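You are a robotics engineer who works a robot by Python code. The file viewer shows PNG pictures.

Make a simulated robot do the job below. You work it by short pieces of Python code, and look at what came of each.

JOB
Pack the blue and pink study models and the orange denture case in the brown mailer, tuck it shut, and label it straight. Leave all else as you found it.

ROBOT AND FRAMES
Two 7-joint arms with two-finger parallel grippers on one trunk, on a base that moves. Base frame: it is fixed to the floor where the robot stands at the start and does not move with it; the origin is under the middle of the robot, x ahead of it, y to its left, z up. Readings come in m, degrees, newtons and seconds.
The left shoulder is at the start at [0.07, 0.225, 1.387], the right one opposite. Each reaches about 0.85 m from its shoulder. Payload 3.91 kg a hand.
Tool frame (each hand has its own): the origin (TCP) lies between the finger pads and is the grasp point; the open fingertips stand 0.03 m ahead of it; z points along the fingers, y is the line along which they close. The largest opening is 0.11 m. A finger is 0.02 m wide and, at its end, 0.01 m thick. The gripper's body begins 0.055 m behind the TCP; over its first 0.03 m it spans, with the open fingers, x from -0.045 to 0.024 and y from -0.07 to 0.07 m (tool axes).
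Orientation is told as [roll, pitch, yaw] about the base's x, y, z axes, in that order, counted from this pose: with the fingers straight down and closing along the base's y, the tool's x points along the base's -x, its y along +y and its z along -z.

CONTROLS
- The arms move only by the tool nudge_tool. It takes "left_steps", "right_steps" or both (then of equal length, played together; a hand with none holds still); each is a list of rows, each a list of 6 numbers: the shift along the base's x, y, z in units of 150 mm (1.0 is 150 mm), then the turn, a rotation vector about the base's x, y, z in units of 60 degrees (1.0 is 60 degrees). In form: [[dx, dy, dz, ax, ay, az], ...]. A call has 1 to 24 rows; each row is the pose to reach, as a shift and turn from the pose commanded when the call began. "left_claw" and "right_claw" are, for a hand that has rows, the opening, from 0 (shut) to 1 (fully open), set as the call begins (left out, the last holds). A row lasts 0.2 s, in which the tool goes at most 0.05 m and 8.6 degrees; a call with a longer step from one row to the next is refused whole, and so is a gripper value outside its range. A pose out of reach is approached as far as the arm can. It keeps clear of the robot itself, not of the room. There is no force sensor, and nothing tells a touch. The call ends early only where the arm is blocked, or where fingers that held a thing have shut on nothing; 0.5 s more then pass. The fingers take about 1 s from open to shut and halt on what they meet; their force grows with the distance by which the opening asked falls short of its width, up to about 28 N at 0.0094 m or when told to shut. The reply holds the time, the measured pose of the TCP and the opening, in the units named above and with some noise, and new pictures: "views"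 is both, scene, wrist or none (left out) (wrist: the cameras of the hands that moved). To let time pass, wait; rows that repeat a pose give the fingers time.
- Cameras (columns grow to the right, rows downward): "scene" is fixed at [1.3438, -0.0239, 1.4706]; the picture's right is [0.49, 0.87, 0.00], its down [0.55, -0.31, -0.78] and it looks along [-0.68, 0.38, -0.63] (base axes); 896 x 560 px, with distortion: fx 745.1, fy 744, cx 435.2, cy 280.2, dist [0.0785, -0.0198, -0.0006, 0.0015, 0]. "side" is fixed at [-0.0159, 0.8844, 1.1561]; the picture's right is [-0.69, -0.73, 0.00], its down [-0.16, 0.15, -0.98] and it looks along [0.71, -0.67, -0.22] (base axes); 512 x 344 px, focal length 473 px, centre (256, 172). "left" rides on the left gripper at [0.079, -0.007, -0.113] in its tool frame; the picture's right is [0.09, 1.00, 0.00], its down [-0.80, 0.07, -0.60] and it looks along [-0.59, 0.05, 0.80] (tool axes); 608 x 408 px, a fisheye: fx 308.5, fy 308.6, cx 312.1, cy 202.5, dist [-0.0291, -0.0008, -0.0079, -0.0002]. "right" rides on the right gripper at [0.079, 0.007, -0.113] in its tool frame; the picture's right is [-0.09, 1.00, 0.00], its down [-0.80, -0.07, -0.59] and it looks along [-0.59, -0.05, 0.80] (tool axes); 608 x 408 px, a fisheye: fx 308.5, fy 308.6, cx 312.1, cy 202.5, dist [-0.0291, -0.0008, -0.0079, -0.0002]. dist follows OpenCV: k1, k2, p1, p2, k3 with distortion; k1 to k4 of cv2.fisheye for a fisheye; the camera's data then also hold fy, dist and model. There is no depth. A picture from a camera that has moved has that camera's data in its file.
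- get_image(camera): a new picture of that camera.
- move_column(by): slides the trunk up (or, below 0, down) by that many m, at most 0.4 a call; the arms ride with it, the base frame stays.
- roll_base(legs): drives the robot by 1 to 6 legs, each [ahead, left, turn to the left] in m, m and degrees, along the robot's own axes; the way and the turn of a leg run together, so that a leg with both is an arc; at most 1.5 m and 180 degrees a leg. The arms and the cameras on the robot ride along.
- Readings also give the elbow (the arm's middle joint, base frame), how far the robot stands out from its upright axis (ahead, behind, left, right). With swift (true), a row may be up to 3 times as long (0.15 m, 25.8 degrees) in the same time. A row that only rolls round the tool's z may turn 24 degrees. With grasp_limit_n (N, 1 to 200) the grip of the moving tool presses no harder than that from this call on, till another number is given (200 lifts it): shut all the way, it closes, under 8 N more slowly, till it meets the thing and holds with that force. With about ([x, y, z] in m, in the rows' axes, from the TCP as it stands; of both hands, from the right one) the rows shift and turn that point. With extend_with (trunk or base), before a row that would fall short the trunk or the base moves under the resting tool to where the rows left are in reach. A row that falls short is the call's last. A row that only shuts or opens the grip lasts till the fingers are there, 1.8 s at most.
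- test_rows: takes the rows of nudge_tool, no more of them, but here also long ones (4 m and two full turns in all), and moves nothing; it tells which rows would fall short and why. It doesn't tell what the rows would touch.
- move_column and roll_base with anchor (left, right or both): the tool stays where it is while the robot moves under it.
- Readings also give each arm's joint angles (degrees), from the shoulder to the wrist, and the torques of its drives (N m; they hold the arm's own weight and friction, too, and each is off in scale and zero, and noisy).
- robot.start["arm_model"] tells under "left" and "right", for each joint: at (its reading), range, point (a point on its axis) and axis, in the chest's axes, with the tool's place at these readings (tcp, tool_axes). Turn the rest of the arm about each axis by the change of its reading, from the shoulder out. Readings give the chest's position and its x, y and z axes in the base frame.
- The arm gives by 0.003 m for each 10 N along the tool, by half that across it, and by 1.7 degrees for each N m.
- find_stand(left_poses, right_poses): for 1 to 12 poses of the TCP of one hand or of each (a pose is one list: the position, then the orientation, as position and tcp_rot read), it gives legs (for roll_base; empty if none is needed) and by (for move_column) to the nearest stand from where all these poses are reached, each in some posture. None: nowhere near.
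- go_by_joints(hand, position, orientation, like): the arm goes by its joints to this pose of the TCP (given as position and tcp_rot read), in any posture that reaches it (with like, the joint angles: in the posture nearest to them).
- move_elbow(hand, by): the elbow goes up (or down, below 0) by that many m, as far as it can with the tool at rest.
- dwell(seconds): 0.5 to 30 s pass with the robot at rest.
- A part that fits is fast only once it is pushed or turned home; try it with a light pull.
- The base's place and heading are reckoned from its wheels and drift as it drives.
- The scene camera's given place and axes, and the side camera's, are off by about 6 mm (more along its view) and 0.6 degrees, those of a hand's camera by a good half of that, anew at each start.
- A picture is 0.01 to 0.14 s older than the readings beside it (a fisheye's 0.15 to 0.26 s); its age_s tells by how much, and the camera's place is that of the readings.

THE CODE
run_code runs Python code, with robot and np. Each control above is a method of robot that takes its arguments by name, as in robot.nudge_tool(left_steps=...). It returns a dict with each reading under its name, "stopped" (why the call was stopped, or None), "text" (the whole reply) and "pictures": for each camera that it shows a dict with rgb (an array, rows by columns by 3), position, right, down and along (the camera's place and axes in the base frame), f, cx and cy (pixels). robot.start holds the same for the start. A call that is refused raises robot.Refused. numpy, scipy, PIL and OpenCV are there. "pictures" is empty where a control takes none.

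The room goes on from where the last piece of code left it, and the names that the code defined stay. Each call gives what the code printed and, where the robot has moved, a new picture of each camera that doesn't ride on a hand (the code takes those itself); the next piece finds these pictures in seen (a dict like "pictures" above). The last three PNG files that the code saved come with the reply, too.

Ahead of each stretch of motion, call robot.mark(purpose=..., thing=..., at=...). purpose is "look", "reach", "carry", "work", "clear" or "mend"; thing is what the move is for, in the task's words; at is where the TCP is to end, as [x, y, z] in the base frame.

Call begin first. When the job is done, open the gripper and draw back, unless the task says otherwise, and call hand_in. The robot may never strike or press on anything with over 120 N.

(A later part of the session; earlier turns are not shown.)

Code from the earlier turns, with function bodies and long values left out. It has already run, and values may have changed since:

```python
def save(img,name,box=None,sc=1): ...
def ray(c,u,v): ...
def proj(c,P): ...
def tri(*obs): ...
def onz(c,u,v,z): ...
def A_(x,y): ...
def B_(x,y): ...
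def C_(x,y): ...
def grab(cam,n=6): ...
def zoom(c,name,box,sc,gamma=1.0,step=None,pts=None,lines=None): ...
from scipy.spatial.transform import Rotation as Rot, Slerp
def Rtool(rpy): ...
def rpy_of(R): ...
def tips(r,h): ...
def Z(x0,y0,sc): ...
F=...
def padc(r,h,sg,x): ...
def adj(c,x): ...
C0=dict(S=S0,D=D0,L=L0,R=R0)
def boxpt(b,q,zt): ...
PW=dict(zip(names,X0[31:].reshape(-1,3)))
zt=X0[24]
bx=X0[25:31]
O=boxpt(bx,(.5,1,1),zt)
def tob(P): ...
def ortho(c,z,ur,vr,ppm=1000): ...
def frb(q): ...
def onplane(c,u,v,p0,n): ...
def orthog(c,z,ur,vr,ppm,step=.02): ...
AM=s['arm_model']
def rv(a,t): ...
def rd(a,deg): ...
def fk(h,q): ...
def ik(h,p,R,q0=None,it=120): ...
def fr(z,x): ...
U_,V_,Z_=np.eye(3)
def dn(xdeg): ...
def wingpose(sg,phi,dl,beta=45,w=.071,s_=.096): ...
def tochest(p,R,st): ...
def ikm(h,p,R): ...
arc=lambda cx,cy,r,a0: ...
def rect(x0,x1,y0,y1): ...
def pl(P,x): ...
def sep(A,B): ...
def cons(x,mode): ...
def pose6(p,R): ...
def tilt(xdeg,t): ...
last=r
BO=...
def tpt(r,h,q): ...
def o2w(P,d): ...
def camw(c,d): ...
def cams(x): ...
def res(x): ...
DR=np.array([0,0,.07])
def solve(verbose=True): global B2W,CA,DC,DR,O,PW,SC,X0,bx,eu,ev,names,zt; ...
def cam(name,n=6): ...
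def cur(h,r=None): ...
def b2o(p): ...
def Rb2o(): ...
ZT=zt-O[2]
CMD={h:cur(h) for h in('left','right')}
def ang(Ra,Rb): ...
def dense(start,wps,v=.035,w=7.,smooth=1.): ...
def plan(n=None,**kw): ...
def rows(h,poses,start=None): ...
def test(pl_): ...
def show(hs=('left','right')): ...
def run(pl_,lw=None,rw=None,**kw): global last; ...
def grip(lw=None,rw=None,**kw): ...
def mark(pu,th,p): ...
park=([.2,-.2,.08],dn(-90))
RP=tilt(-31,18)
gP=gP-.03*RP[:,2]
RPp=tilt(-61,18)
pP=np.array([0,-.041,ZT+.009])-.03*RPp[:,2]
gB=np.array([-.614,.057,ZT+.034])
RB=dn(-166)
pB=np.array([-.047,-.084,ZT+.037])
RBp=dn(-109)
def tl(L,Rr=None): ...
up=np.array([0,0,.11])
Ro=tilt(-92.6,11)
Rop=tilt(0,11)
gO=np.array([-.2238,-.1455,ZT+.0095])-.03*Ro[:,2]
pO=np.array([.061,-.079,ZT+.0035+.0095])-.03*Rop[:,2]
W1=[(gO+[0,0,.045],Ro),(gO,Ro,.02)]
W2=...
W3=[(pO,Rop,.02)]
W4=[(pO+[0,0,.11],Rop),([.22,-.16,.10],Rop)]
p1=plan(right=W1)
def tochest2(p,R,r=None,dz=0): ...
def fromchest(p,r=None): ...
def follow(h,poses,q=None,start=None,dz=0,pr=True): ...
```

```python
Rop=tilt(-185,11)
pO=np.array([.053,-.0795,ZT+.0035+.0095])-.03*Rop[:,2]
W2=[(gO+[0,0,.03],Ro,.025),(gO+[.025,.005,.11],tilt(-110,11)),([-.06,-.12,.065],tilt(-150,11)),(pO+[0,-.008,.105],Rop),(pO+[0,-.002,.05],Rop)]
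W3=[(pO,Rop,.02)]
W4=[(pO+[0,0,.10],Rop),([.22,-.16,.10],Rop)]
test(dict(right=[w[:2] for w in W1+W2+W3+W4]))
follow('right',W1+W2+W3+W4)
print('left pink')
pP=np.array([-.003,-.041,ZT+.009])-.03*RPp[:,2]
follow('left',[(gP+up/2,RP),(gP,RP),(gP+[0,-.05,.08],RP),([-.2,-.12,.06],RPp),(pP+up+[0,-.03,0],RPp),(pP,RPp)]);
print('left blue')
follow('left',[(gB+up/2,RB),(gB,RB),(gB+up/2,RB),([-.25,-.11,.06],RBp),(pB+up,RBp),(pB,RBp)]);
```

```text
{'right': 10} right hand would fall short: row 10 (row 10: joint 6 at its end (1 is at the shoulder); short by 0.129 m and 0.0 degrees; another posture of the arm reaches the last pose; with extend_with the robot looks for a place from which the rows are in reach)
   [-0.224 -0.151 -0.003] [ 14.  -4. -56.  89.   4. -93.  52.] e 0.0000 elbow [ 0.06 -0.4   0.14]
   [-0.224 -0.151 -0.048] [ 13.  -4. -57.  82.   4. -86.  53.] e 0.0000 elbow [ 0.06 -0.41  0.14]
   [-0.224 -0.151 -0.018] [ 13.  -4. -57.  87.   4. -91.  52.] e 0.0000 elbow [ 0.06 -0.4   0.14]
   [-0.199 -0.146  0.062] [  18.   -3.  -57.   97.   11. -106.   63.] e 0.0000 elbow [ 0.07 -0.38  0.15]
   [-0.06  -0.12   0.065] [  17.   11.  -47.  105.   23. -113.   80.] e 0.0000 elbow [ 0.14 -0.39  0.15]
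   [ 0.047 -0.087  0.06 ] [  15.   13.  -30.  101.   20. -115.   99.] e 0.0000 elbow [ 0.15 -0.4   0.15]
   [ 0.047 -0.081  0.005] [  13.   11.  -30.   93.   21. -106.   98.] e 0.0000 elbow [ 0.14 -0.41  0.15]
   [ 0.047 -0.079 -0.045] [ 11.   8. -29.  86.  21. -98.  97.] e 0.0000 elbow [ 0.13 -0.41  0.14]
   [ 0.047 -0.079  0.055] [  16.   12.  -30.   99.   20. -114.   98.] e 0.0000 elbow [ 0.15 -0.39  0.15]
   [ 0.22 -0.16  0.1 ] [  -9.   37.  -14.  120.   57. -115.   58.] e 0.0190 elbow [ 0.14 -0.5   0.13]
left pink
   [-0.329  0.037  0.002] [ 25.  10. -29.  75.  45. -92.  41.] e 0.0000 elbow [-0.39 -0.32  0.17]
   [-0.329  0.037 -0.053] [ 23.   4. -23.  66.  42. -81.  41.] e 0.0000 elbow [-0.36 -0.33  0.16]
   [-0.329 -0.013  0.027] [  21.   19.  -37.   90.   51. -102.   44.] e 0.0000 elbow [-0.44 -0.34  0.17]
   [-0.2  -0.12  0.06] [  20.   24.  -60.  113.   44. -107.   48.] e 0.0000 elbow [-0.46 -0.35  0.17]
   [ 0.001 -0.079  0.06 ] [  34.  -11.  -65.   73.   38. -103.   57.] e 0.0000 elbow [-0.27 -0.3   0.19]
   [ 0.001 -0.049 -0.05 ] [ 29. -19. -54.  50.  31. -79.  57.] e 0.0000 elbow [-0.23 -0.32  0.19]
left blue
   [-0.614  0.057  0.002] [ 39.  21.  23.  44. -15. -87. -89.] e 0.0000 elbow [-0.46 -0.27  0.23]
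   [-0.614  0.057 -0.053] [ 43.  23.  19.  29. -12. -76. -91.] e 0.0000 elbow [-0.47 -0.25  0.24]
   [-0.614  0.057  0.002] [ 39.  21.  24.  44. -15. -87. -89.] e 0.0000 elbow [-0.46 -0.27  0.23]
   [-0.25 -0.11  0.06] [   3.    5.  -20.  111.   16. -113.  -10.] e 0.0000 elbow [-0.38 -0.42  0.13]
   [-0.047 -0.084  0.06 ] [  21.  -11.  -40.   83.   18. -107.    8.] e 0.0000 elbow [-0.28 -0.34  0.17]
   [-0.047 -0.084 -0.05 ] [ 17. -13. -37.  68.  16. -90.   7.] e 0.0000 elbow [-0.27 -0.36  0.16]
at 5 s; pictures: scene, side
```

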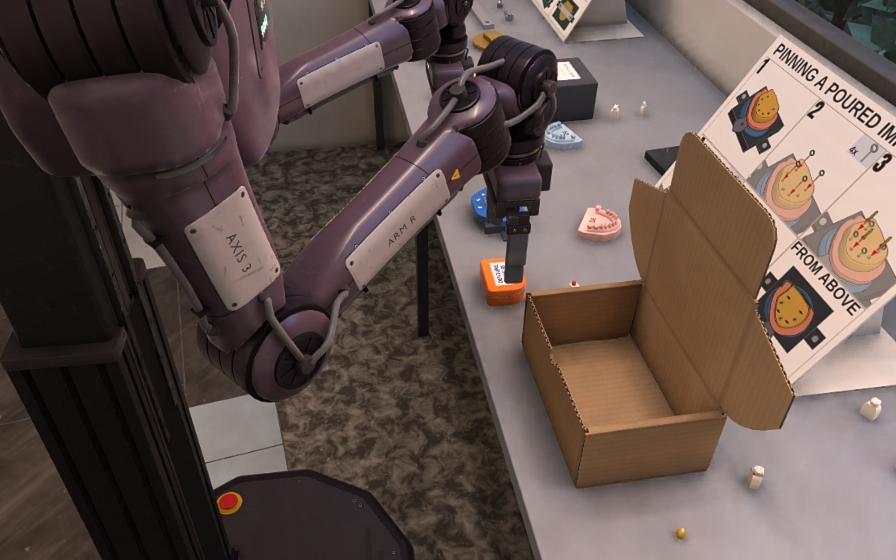

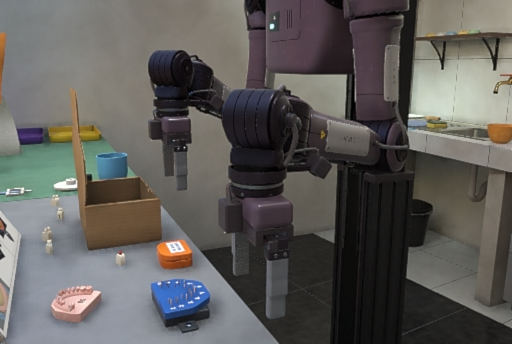

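```python
mark('reach','orange denture case',gO)
if run(plan(right=W1),rw=.096):
    grip(rw=0,grasp_limit_n=14)
c=cam('right',3);zoom(c,'a.png',(0,0,608,408),2,.8);
```

```text
t 8.1
right p [-0.2239 -0.1538 -0.0485] err mm [ 0.2 -2.6 -0.3] deg 0.3 w 0.0958 q [12.6, -3.2, -57.7, 83.1, 4.4, -86.7, 52.7] tq [8.52, -8.51, 1.74, 8.88, 0.11, -0.01, -0.09]
t 9.9
right p [-0.2225 -0.1543 -0.0465] err mm [ 1.5 -3.   1.7] deg 0.2 w 0.0717 q [12.8, -3.1, -58.0, 83.3, 4.6, -86.7, 52.9] tq [7.84, -7.59, 1.47, 8.44, 0.15, 0.04, -0.05]
at 10 s; pictures: scene, side, a.png
```

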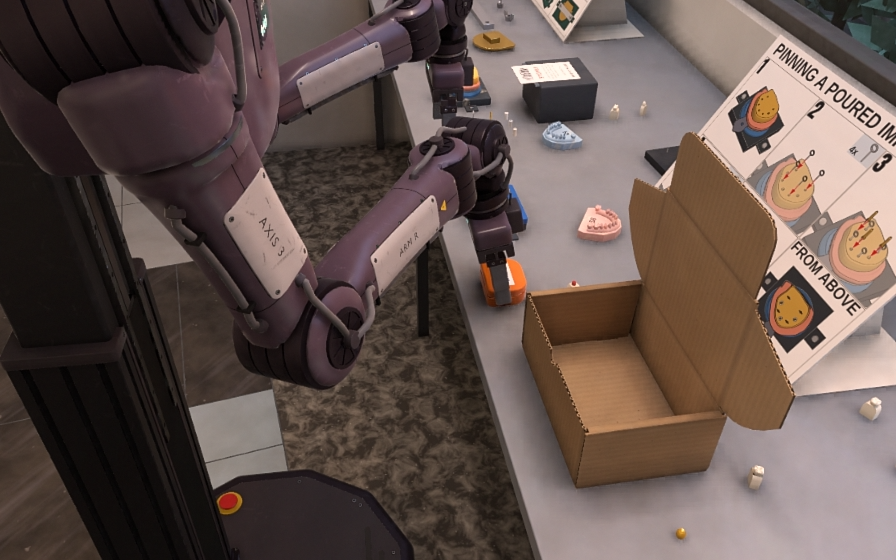

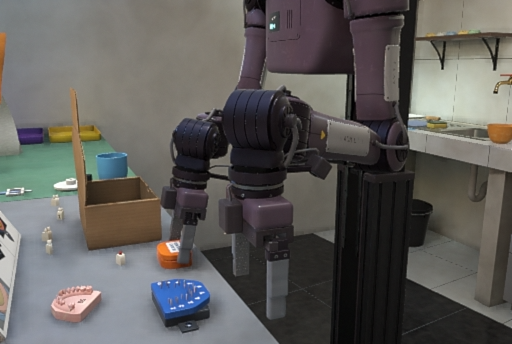

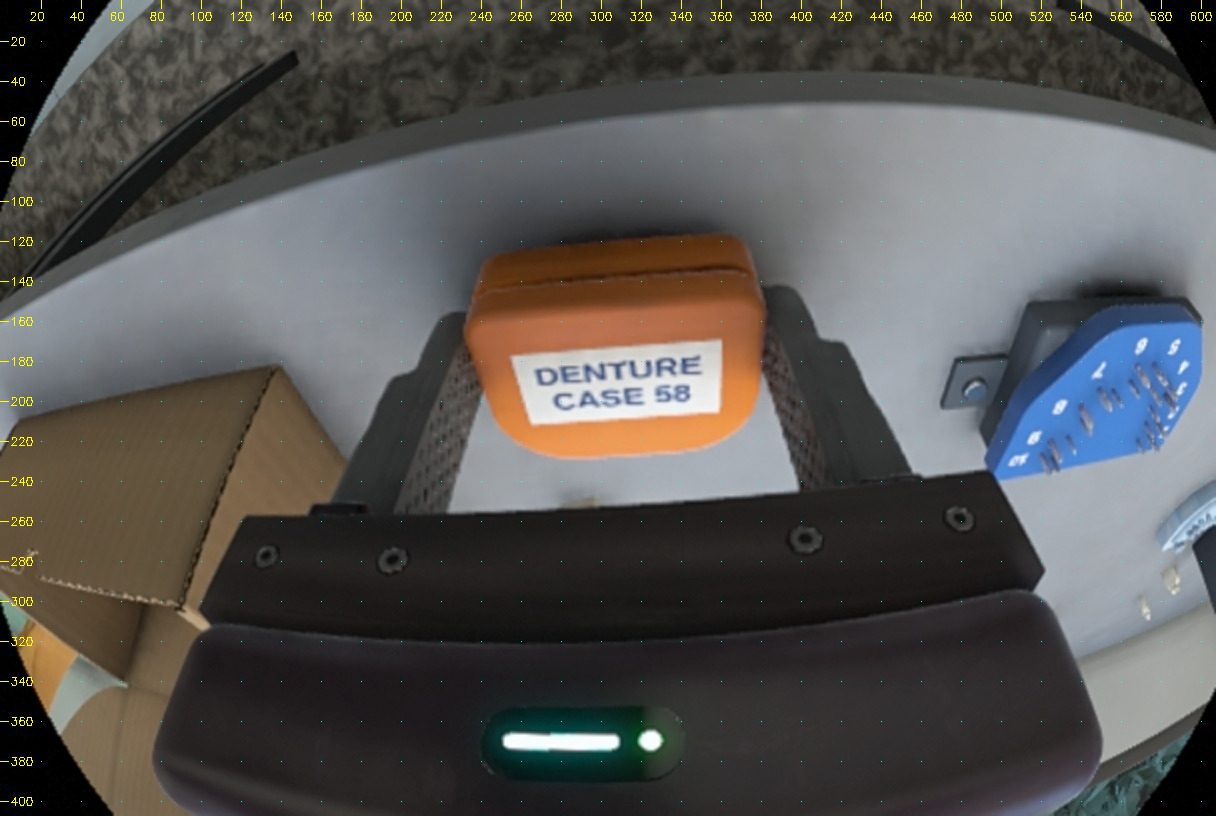

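```python
ps=np.array([robot.get_image(camera='right')['pictures']['right']['position'] for i in range(6)]);print(ps)
print(tpt(last,'right',[.079,.007,-.113]))
C0['R2']=c['raw'];z2=Z(0,0,2)
for k,uv in dict(oFL=(721,339),oBL=(720,412),oBR=(531,424),oFR=(511,356)).items(): print(k,tob(onz(c,*z2(*uv),PW[k][2])),tob(PW[k]))
for n,p in dict(screwR=(973,389),n5=(1174,347),n6=(1141,346),n7=(1099,370),n8=(1060,407),n9=(1034,438),n10=(1017,461)).items(): F[n]['R2']=z2(*p);print(n,proj(c,PW[n])-z2(*p))
BO+=[('R2',(0,0,0),z2(277,366)),('R2',(0,0,1),z2(182,607))]
for k,q,uv in BO[-2:]: print(q,proj(c,boxpt(bx,q,zt))-uv)
p2=plan(right=W2);rr=test(p2)
if 'every row' in rr['text']:
    mark('carry','orange denture case',pO)
    run(p2)
    c=cam('right',3)
    def edges():
        E=[]
        for u0,v0,v1,z in((.1086,-.1441,0,0),(.0995,-.141,-.0035,0),(.0995,-.141,-.0035,-.084)):
            q=np.array([[-u0,v0,z],[u0,v0,z],[u0,v1,z],[-u0,v1,z],[-u0,v0,z]])
            E.append(np.concatenate([np.linspace(a,b,12) for a,b in zip(q[:-1],q[1:])]))
        return E
    zoom(c,'a.png',(0,0,608,408),2,.7,lines=[proj(c,frb(e)) for e in edges()])
```

```text
[[0.6703 0.339  0.938 ]
 [0.6703 0.339  0.938 ]
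 [0.6703 0.339  0.938 ]
 [0.6703 0.339  0.938 ]
 [0.6703 0.339  0.938 ]
 [0.6703 0.339  0.938 ]]
[0.6691 0.3367 0.938 ]
oFL [-0.2478 -0.1527 -0.0621] [-0.2499 -0.1552 -0.0621]
oBL [-0.2469 -0.1278 -0.0614] [-0.2485 -0.13   -0.0614]
oBR [-0.197  -0.1311 -0.061 ] [-0.1983 -0.1324 -0.061 ]
oFR [-0.198  -0.1551 -0.0617] [-0.1992 -0.1575 -0.0617]
screwR [ 1.8789 -1.4897]
n5 [ 1.4366 -2.2312]
n6 [ 1.6021 -2.5067]
n7 [ 1.9082 -1.8391]
n8 [ 1.0119 -1.8265]
n9 [ 1.5358 -2.1114]
n10 [ 1.8801 -1.9903]
(0, 0, 0) [-0.1149 -1.5606]
(0, 0, 1) [-0.6901 -2.6924]
{'right': 19} every row is in reach
t 14.0
right p [ 0.0502 -0.084   0.0048] err mm [ 2.9 -3.  -0.5] deg 0.1 w 0.0717 q [13.5, 12.6, -33.2, 94.2, 29.8, -107.0, 92.6] tq [10.77, -0.87, 3.02, 8.84, 0.18, 0.03, -0.11]
at 14 s; pictures: scene, side, a.png
```

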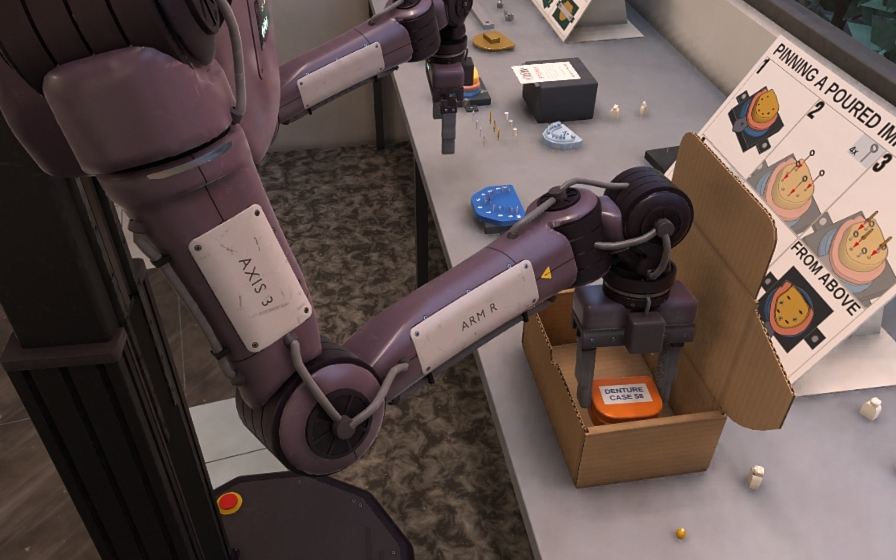

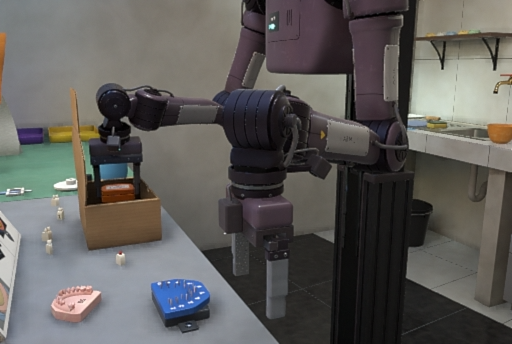

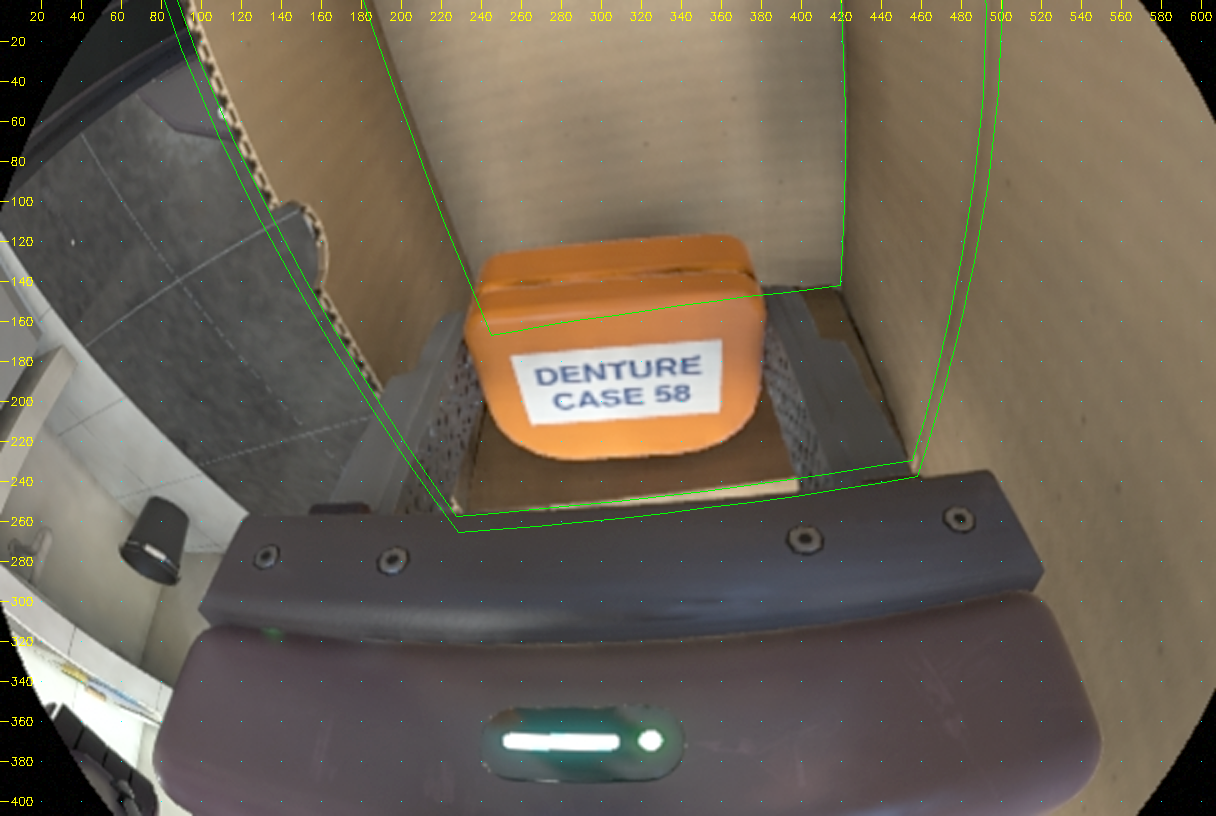

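```python
CMD['right']=(CMD['right'][0]+[.0015,-.0026,.0002],CMD['right'][1])
pO=np.array([.051,-.0785,ZT+.003+.0098])-.03*Rop[:,2]
mark('carry','orange denture case',pO)
run(plan(right=[(pO,Rop,.022)]))
mark('clear','orange denture case',pO+[0,0,.1])
grip(rw=.082)
c=cam('right',3);zoom(c,'a.png',(0,0,608,408),2,.7,lines=[proj(c,frb(e)) for e in edges()])
```

```text
t 15.3
right p [ 0.0446 -0.0761 -0.0439] err mm [-0.7  1.9  1. ] deg 0.2 w 0.0717 q [12.5, 8.5, -31.8, 85.4, 29.9, -98.5, 91.2] tq [9.28, -2.22, 2.31, 8.14, 0.09, 0.01, -0.1]
t 16.1
right p [ 0.0452 -0.0764 -0.0461] err mm [-0.1  1.6 -1.2] deg 0.2 w 0.0818 q [12.4, 8.5, -31.8, 85.3, 29.9, -98.5, 91.2] tq [10.38, -1.29, 2.23, 8.95, 0.16, 0.02, -0.05]
at 16 s; pictures: scene, side, a.png
```

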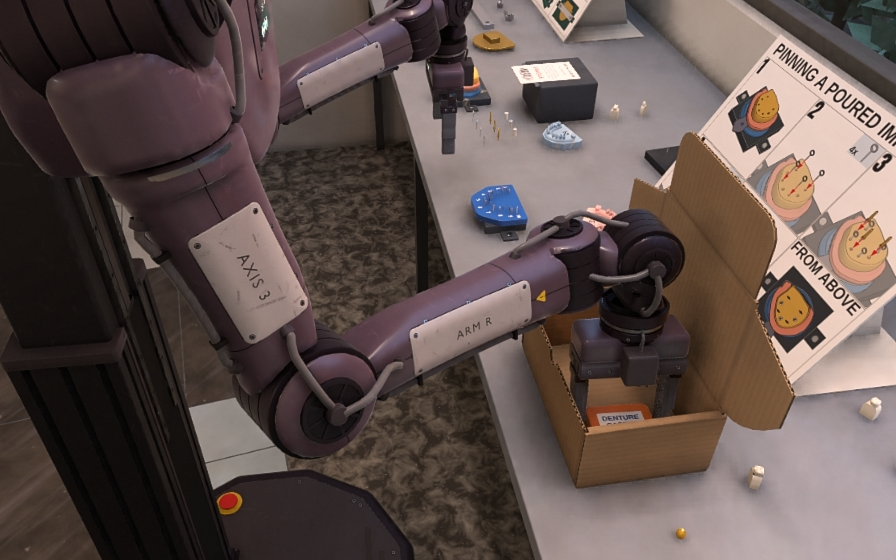

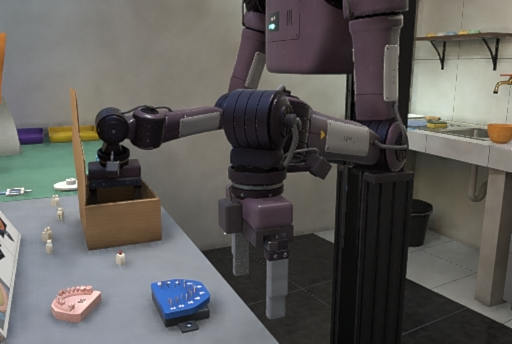

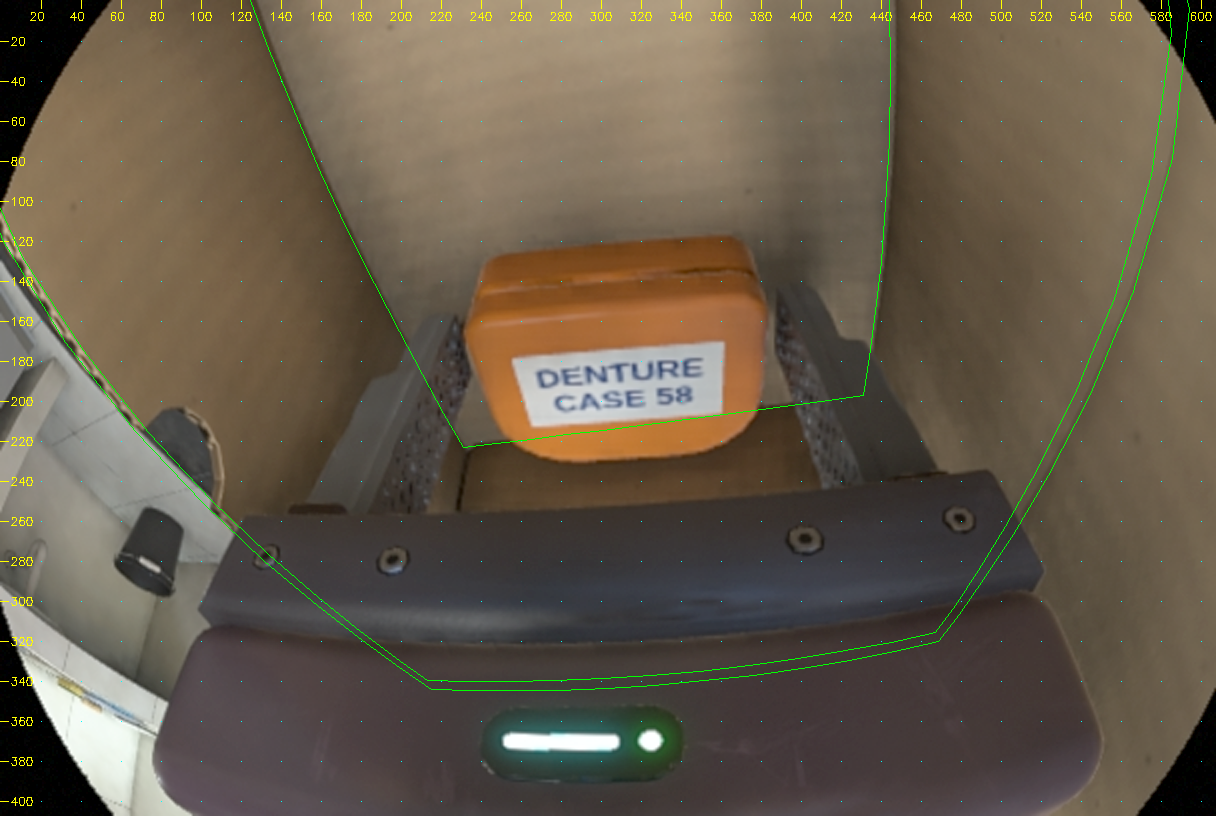

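```python
CMD['right']=(CMD['right'][0]+[-.0002,.0008,0],CMD['right'][1])
W4=[(pO+[-.004,0,.04],Rop,.025),(pO+[0,-.012,.105],Rop),([.17,-.13,.07],tilt(-150,18))]
p4=plan(right=W4);ra=test(p4)
RB=tilt(-165.5,18);cB=np.array([-.6145,.0575,ZT+.006]);gB=cB-.03*RB[:,2]
p5=plan(left=[([-.59,-.01,.025],tilt(-145,13)),(gB+[0,0,.04],RB)]);rb=test(p5)
test(dict(left=[(gB+[0,0,.04],RB),(gB,RB)]))
if 'every row' in ra['text'] and 'every row' in rb['text']:
    mark('clear','orange denture case',W4[-1][0]);run(p4)
    mark('reach','blue study model',gB);run(p5,lw=.082)
    c=cam('left');zoom(c,'a.png',(0,0,608,408),3,.8,pts=proj(c,np.array(list(PW.values()))))
    save(orthog(c,O[2]-.0765,(-.68,-.56),(0,.12),6000,.01),'b.png')
```

```text
{'right': 11} every row is in reach
{'left': 13} every row is in reach
{'left': 2} left hand would fall short: row 2 (row 2: the arm is stretched; short by 0.015 m and 0.0 degrees; the last pose is in reach with the trunk moved by -0.05 m; with extend_with the robot looks for a place from which the rows are in reach)
t 19.2
right p [ 0.1702 -0.1307  0.0692] err mm [ 0.2 -0.7 -0.8] deg 0.3 w 0.0818 q [-3.6, 24.8, -14.9, 118.8, 21.7, -104.5, 54.3] tq [7.75, 3.27, 3.65, 8.0, 0.19, 0.13, -0.05]
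t 23.0
left p [-0.6225  0.0551 -0.0109] err mm [ 0.9 -0.1  1.7] deg 0.2 w 0.082 q [45.6, 24.1, 41.9, 30.0, -14.4, -86.6, -102.0] tq [18.96, 8.3, -0.57, 9.45, -0.32, -0.01, -0.1]
at 23 s; pictures: scene, side, a.png, b.png
```

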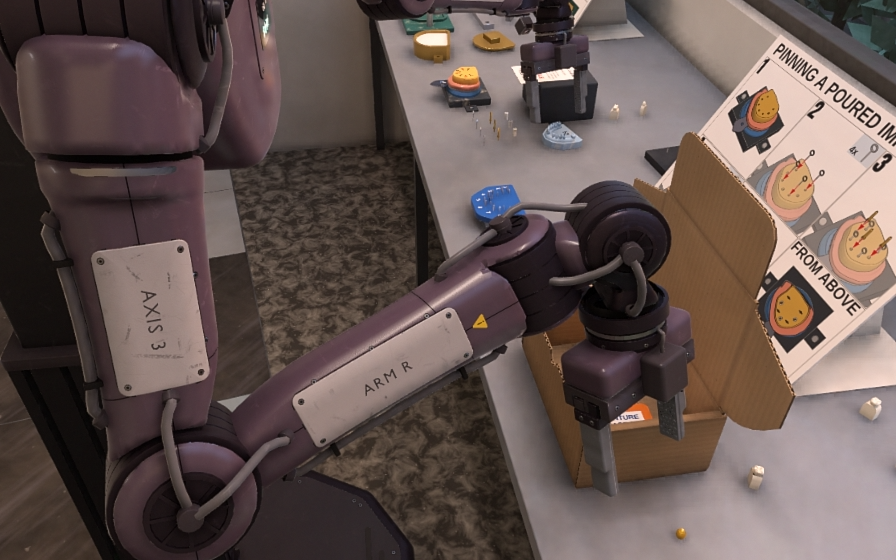

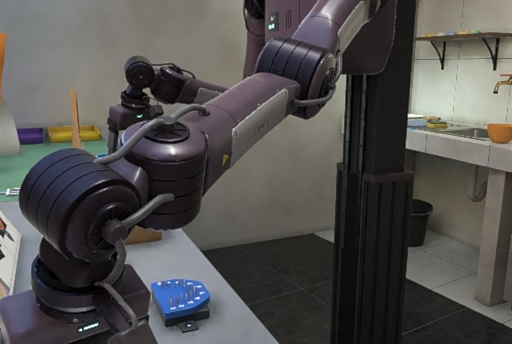

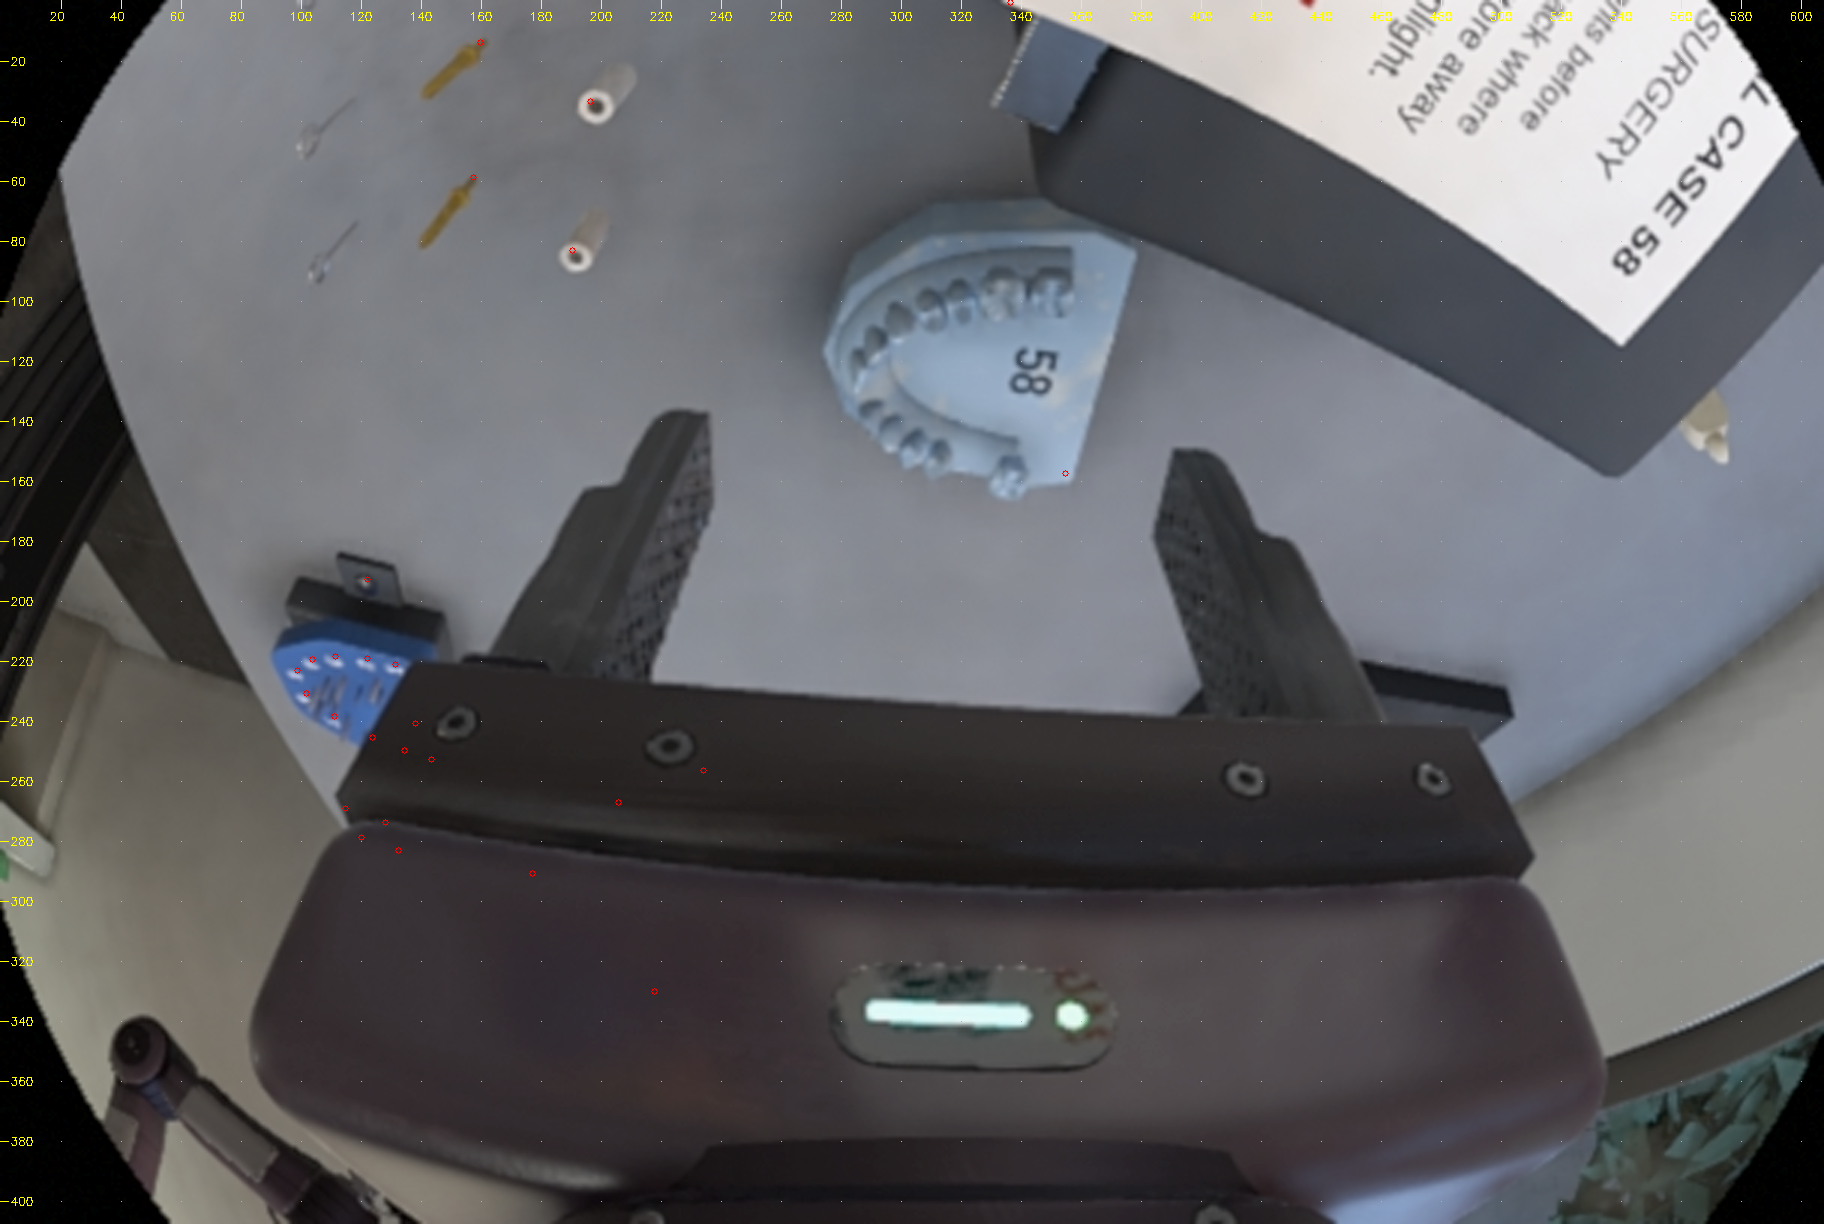

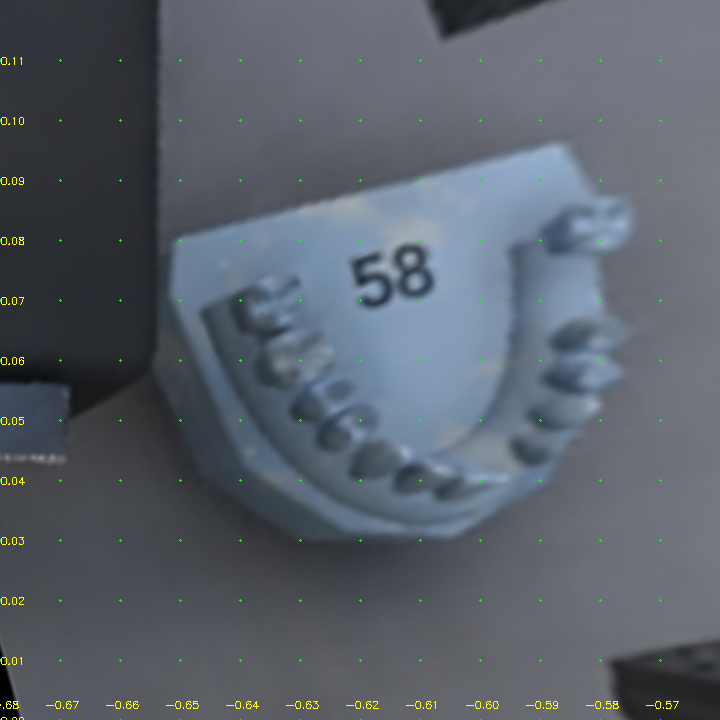

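```python
Lblue=c
def column(by,**kw):
    global last
    last=robot.move_column(by=by,**kw)
    if last['stopped'] or 'short' in last['text']: print(last['text'])
    a=kw.get('anchor')
    for h in CMD:
        if a not in (h,'both'): CMD[h]=(CMD[h][0]+[0,0,by],CMD[h][1])
    show()
mark('reach','blue study model',gB)
column(-.0405)
grip(lw=0,grasp_limit_n=15)
c=cam('left',3);zoom(c,'a.png',(0,0,608,408),2,.8);Lblue2=c
save(orthog(c,O[2]-.0765,(-.68,-.56),(0,.12),6000,.01),'b.png')
```

```text
left p [-0.6221  0.0532 -0.0516] err mm [ 1.4 -2.   1.5] deg 0.2 w 0.082 q [45.6, 23.9, 41.9, 30.3, -12.5, -86.8, -103.7] tq [19.4, 8.25, -0.87, 9.65, -0.25, 0.05, -0.11]
right p [ 0.1695 -0.1307  0.0304] err mm [-0.5 -0.7  0.9] deg 0.3 w 0.0818 q [-4.0, 24.4, -14.3, 119.3, 20.1, -104.6, 55.4] tq [7.02, 2.62, 3.59, 7.9, 0.23, 0.23, -0.11]
t 25.9
left p [-0.6218  0.0535 -0.0517] err mm [ 1.7 -1.7  1.4] deg 0.3 w 0.0585 q [45.6, 23.8, 41.8, 30.4, -12.6, -86.8, -103.6] tq [18.49, 7.69, -0.65, 8.93, -0.27, -0.1, -0.05]
at 26 s; pictures: scene, side, a.png, b.png
```

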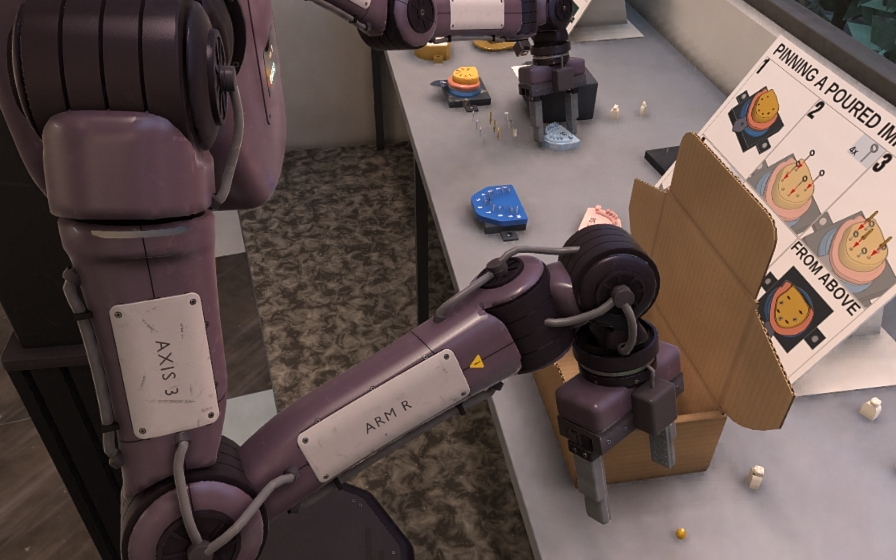

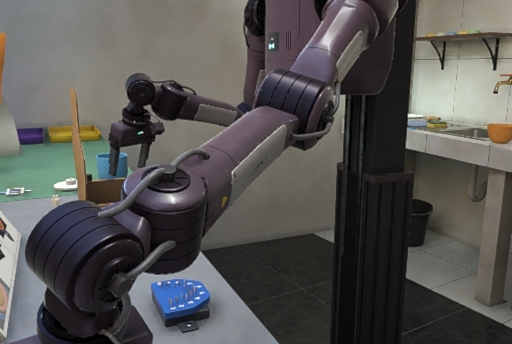

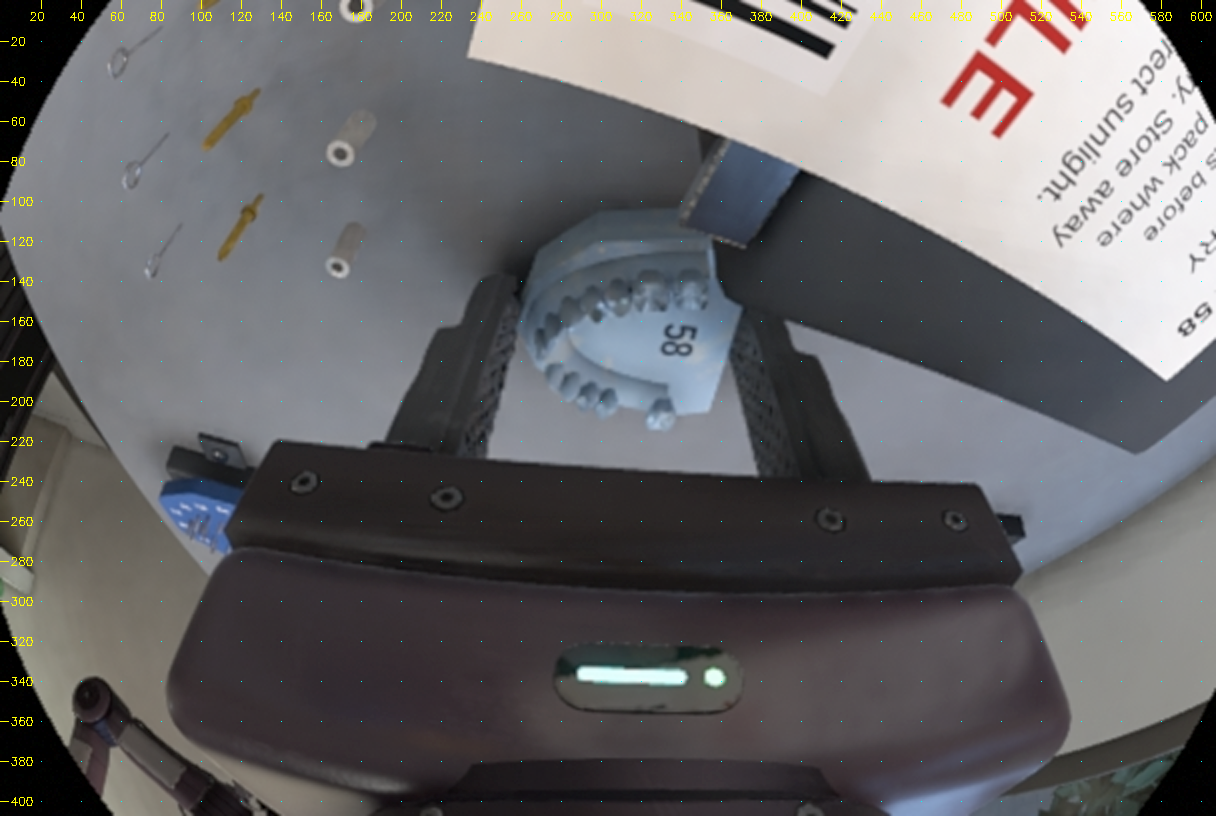

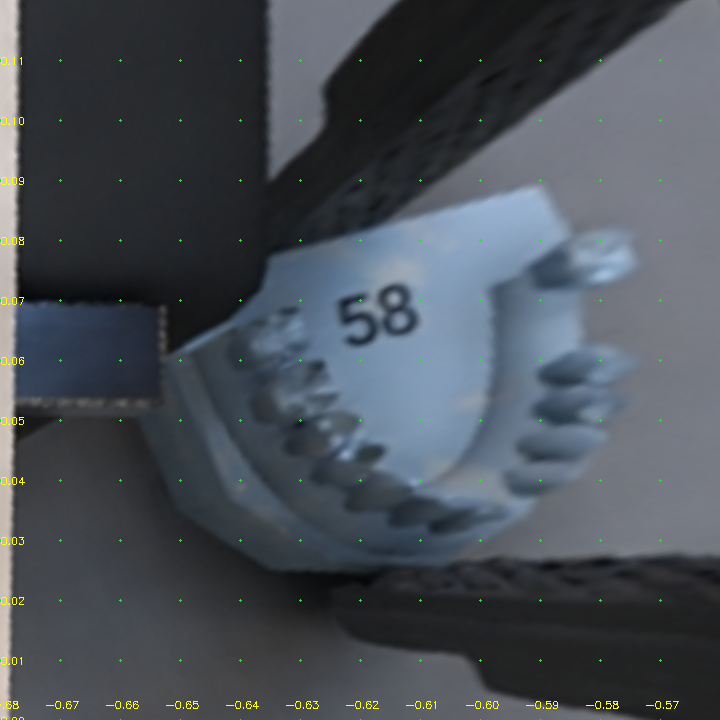

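```python
CMD['left']=(CMD['left'][0]+[.0013,-.0013,.0014],CMD['left'][1])
zgripB=CMD['left'][0][2]-ZT
RBp=tilt(-61,18);pB=np.array([-.003,-.041,ZT+.009])-.03*RBp[:,2];pB[2]=ZT+.003+zgripB
mark('carry','blue study model',pB)
column(.06)
def roll(legs,**kw):
    global last
    a=np.array(last['robot x, y, heading']);old={h:(b2o(CMD[h][0]),Rb2o()@CMD[h][1]) for h in CMD}
    last=robot.roll_base(legs=legs,**kw);print(last['text'])
    b=np.array(last['robot x, y, heading']);Q=rd(Z_,b[2]-a[2])
    for h in CMD:
        p=Q@(old[h][0]-[a[0],a[1],0])+[b[0],b[1],0]
        CMD[h]=(tob(o2w(p,DR)),Rb2o().T@Q@old[h][1])
    show()
roll([[0,-.135,0]])
cL=cam('left');cR=cam('right');cS=cam('scene');cD=cam('side');r2=last
PP=np.r_[np.array(list(PW.values())),np.array([boxpt(bx,(i,j,k),zt) for i in(0,1) for j in(0,1) for k in(0,1)])]
zoom(cL,'a.png',(0,0,608,408),3,.8,pts=proj(cL,PP));zoom(cR,'b.png',(0,0,608,408),3,.8,pts=proj(cR,PP))
T=o2w(np.array([padc(last,h,sg,x) for h in('left','right') for sg in(1,-1) for x in(.01,-.01)]),DR);print(proj(cS,T),proj(cD,T))
```

```text
left p [-0.623   0.0532  0.0069] err mm [-0.9 -0.7 -1.4] deg 0.3 w 0.0585 q [45.4, 24.0, 41.9, 30.1, -13.6, -86.5, -102.7] tq [18.61, 7.59, -0.32, 10.5, -0.46, -0.18, -0.05]
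right p [ 0.1691 -0.1297  0.0908] err mm [-0.9  0.3  1.3] deg 0.4 w 0.0818 q [-4.0, 24.4, -14.3, 119.0, 20.4, -104.4, 55.2] tq [7.56, 3.53, 3.91, 8.39, 0.08, 0.05, -0.07]
clock: 29.1
left_position: [0.5457, 0.7079, 0.8955]
left_tcp_rot: [-0.2, -17.9, -7.5]
left_gripper_width: 0.0585
left_joint angles: [45.4, 24.0, 42.0, 30.3, -13.6, -86.6, -102.7]
left_joint torques: [19.59, 8.45, -0.49, 9.84, -0.31, -0.02, -0.12]
left_elbow: [0.5669, 0.3709, 1.1609]
right_position: [1.2104, 0.2417, 0.9796]
right_tcp_rot: [-0.3, -18.0, 8.2]
right_gripper_width: 0.0818
right_joint angles: [-4.0, 24.4, -14.3, 119.1, 20.4, -104.5, 55.2]
right_joint torques: [7.69, 3.38, 3.43, 8.4, 0.1, 0.07, -0.06]
right_elbow: [1.1131, -0.1107, 1.0644]
trunk travel left (down, up): [-0.835, 0.105]
robot x, y, heading: [0.7743, -0.0236, 64.8]
stands out: [0.622, 0.265, 0.652, 0.415]
chest position: [0.7755, -0.0216, 1.3395]
chest axes: [[0.4285, 0.9035, -0.0036], [-0.9035, 0.4285, -0.0005], [0.0012, 0.0035, 1.0]]
left p [-0.4888  0.0443  0.0068] err mm [ 0.5 -1.9 -1.5] deg 0.2 w 0.0585 q [45.4, 24.0, 42.0, 30.3, -13.6, -86.6, -102.7] tq [19.59, 8.45, -0.49, 9.84, -0.31, -0.02, -0.12]
right p [ 0.3027 -0.1368  0.0909] err mm [-0.8 -1.8  1.4] deg 0.3 w 0.0818 q [-4.0, 24.4, -14.3, 119.1, 20.4, -104.5, 55.2] tq [7.69, 3.38, 3.43, 8.4, 0.1, 0.07, -0.06]
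[[591.2779 139.5485]
 [598.3712 141.3332]
 [560.6082 147.0225]
 [567.3431 148.9487]
 [726.9892 559.3494]
 [752.7891 573.8825]
 [659.1378 629.2239]
 [684.7562 647.1568]] [[ 47.5504 327.2145]
 [ 42.3174 315.4308]
 [ 98.4088 310.9103]
 [ 92.3533 300.2115]
 [110.6683 142.2388]
 [106.0724 139.3073]
 [134.4723 138.4602]
 [129.9307 135.6953]]
at 29 s; pictures: scene, side, a.png, b.png
```

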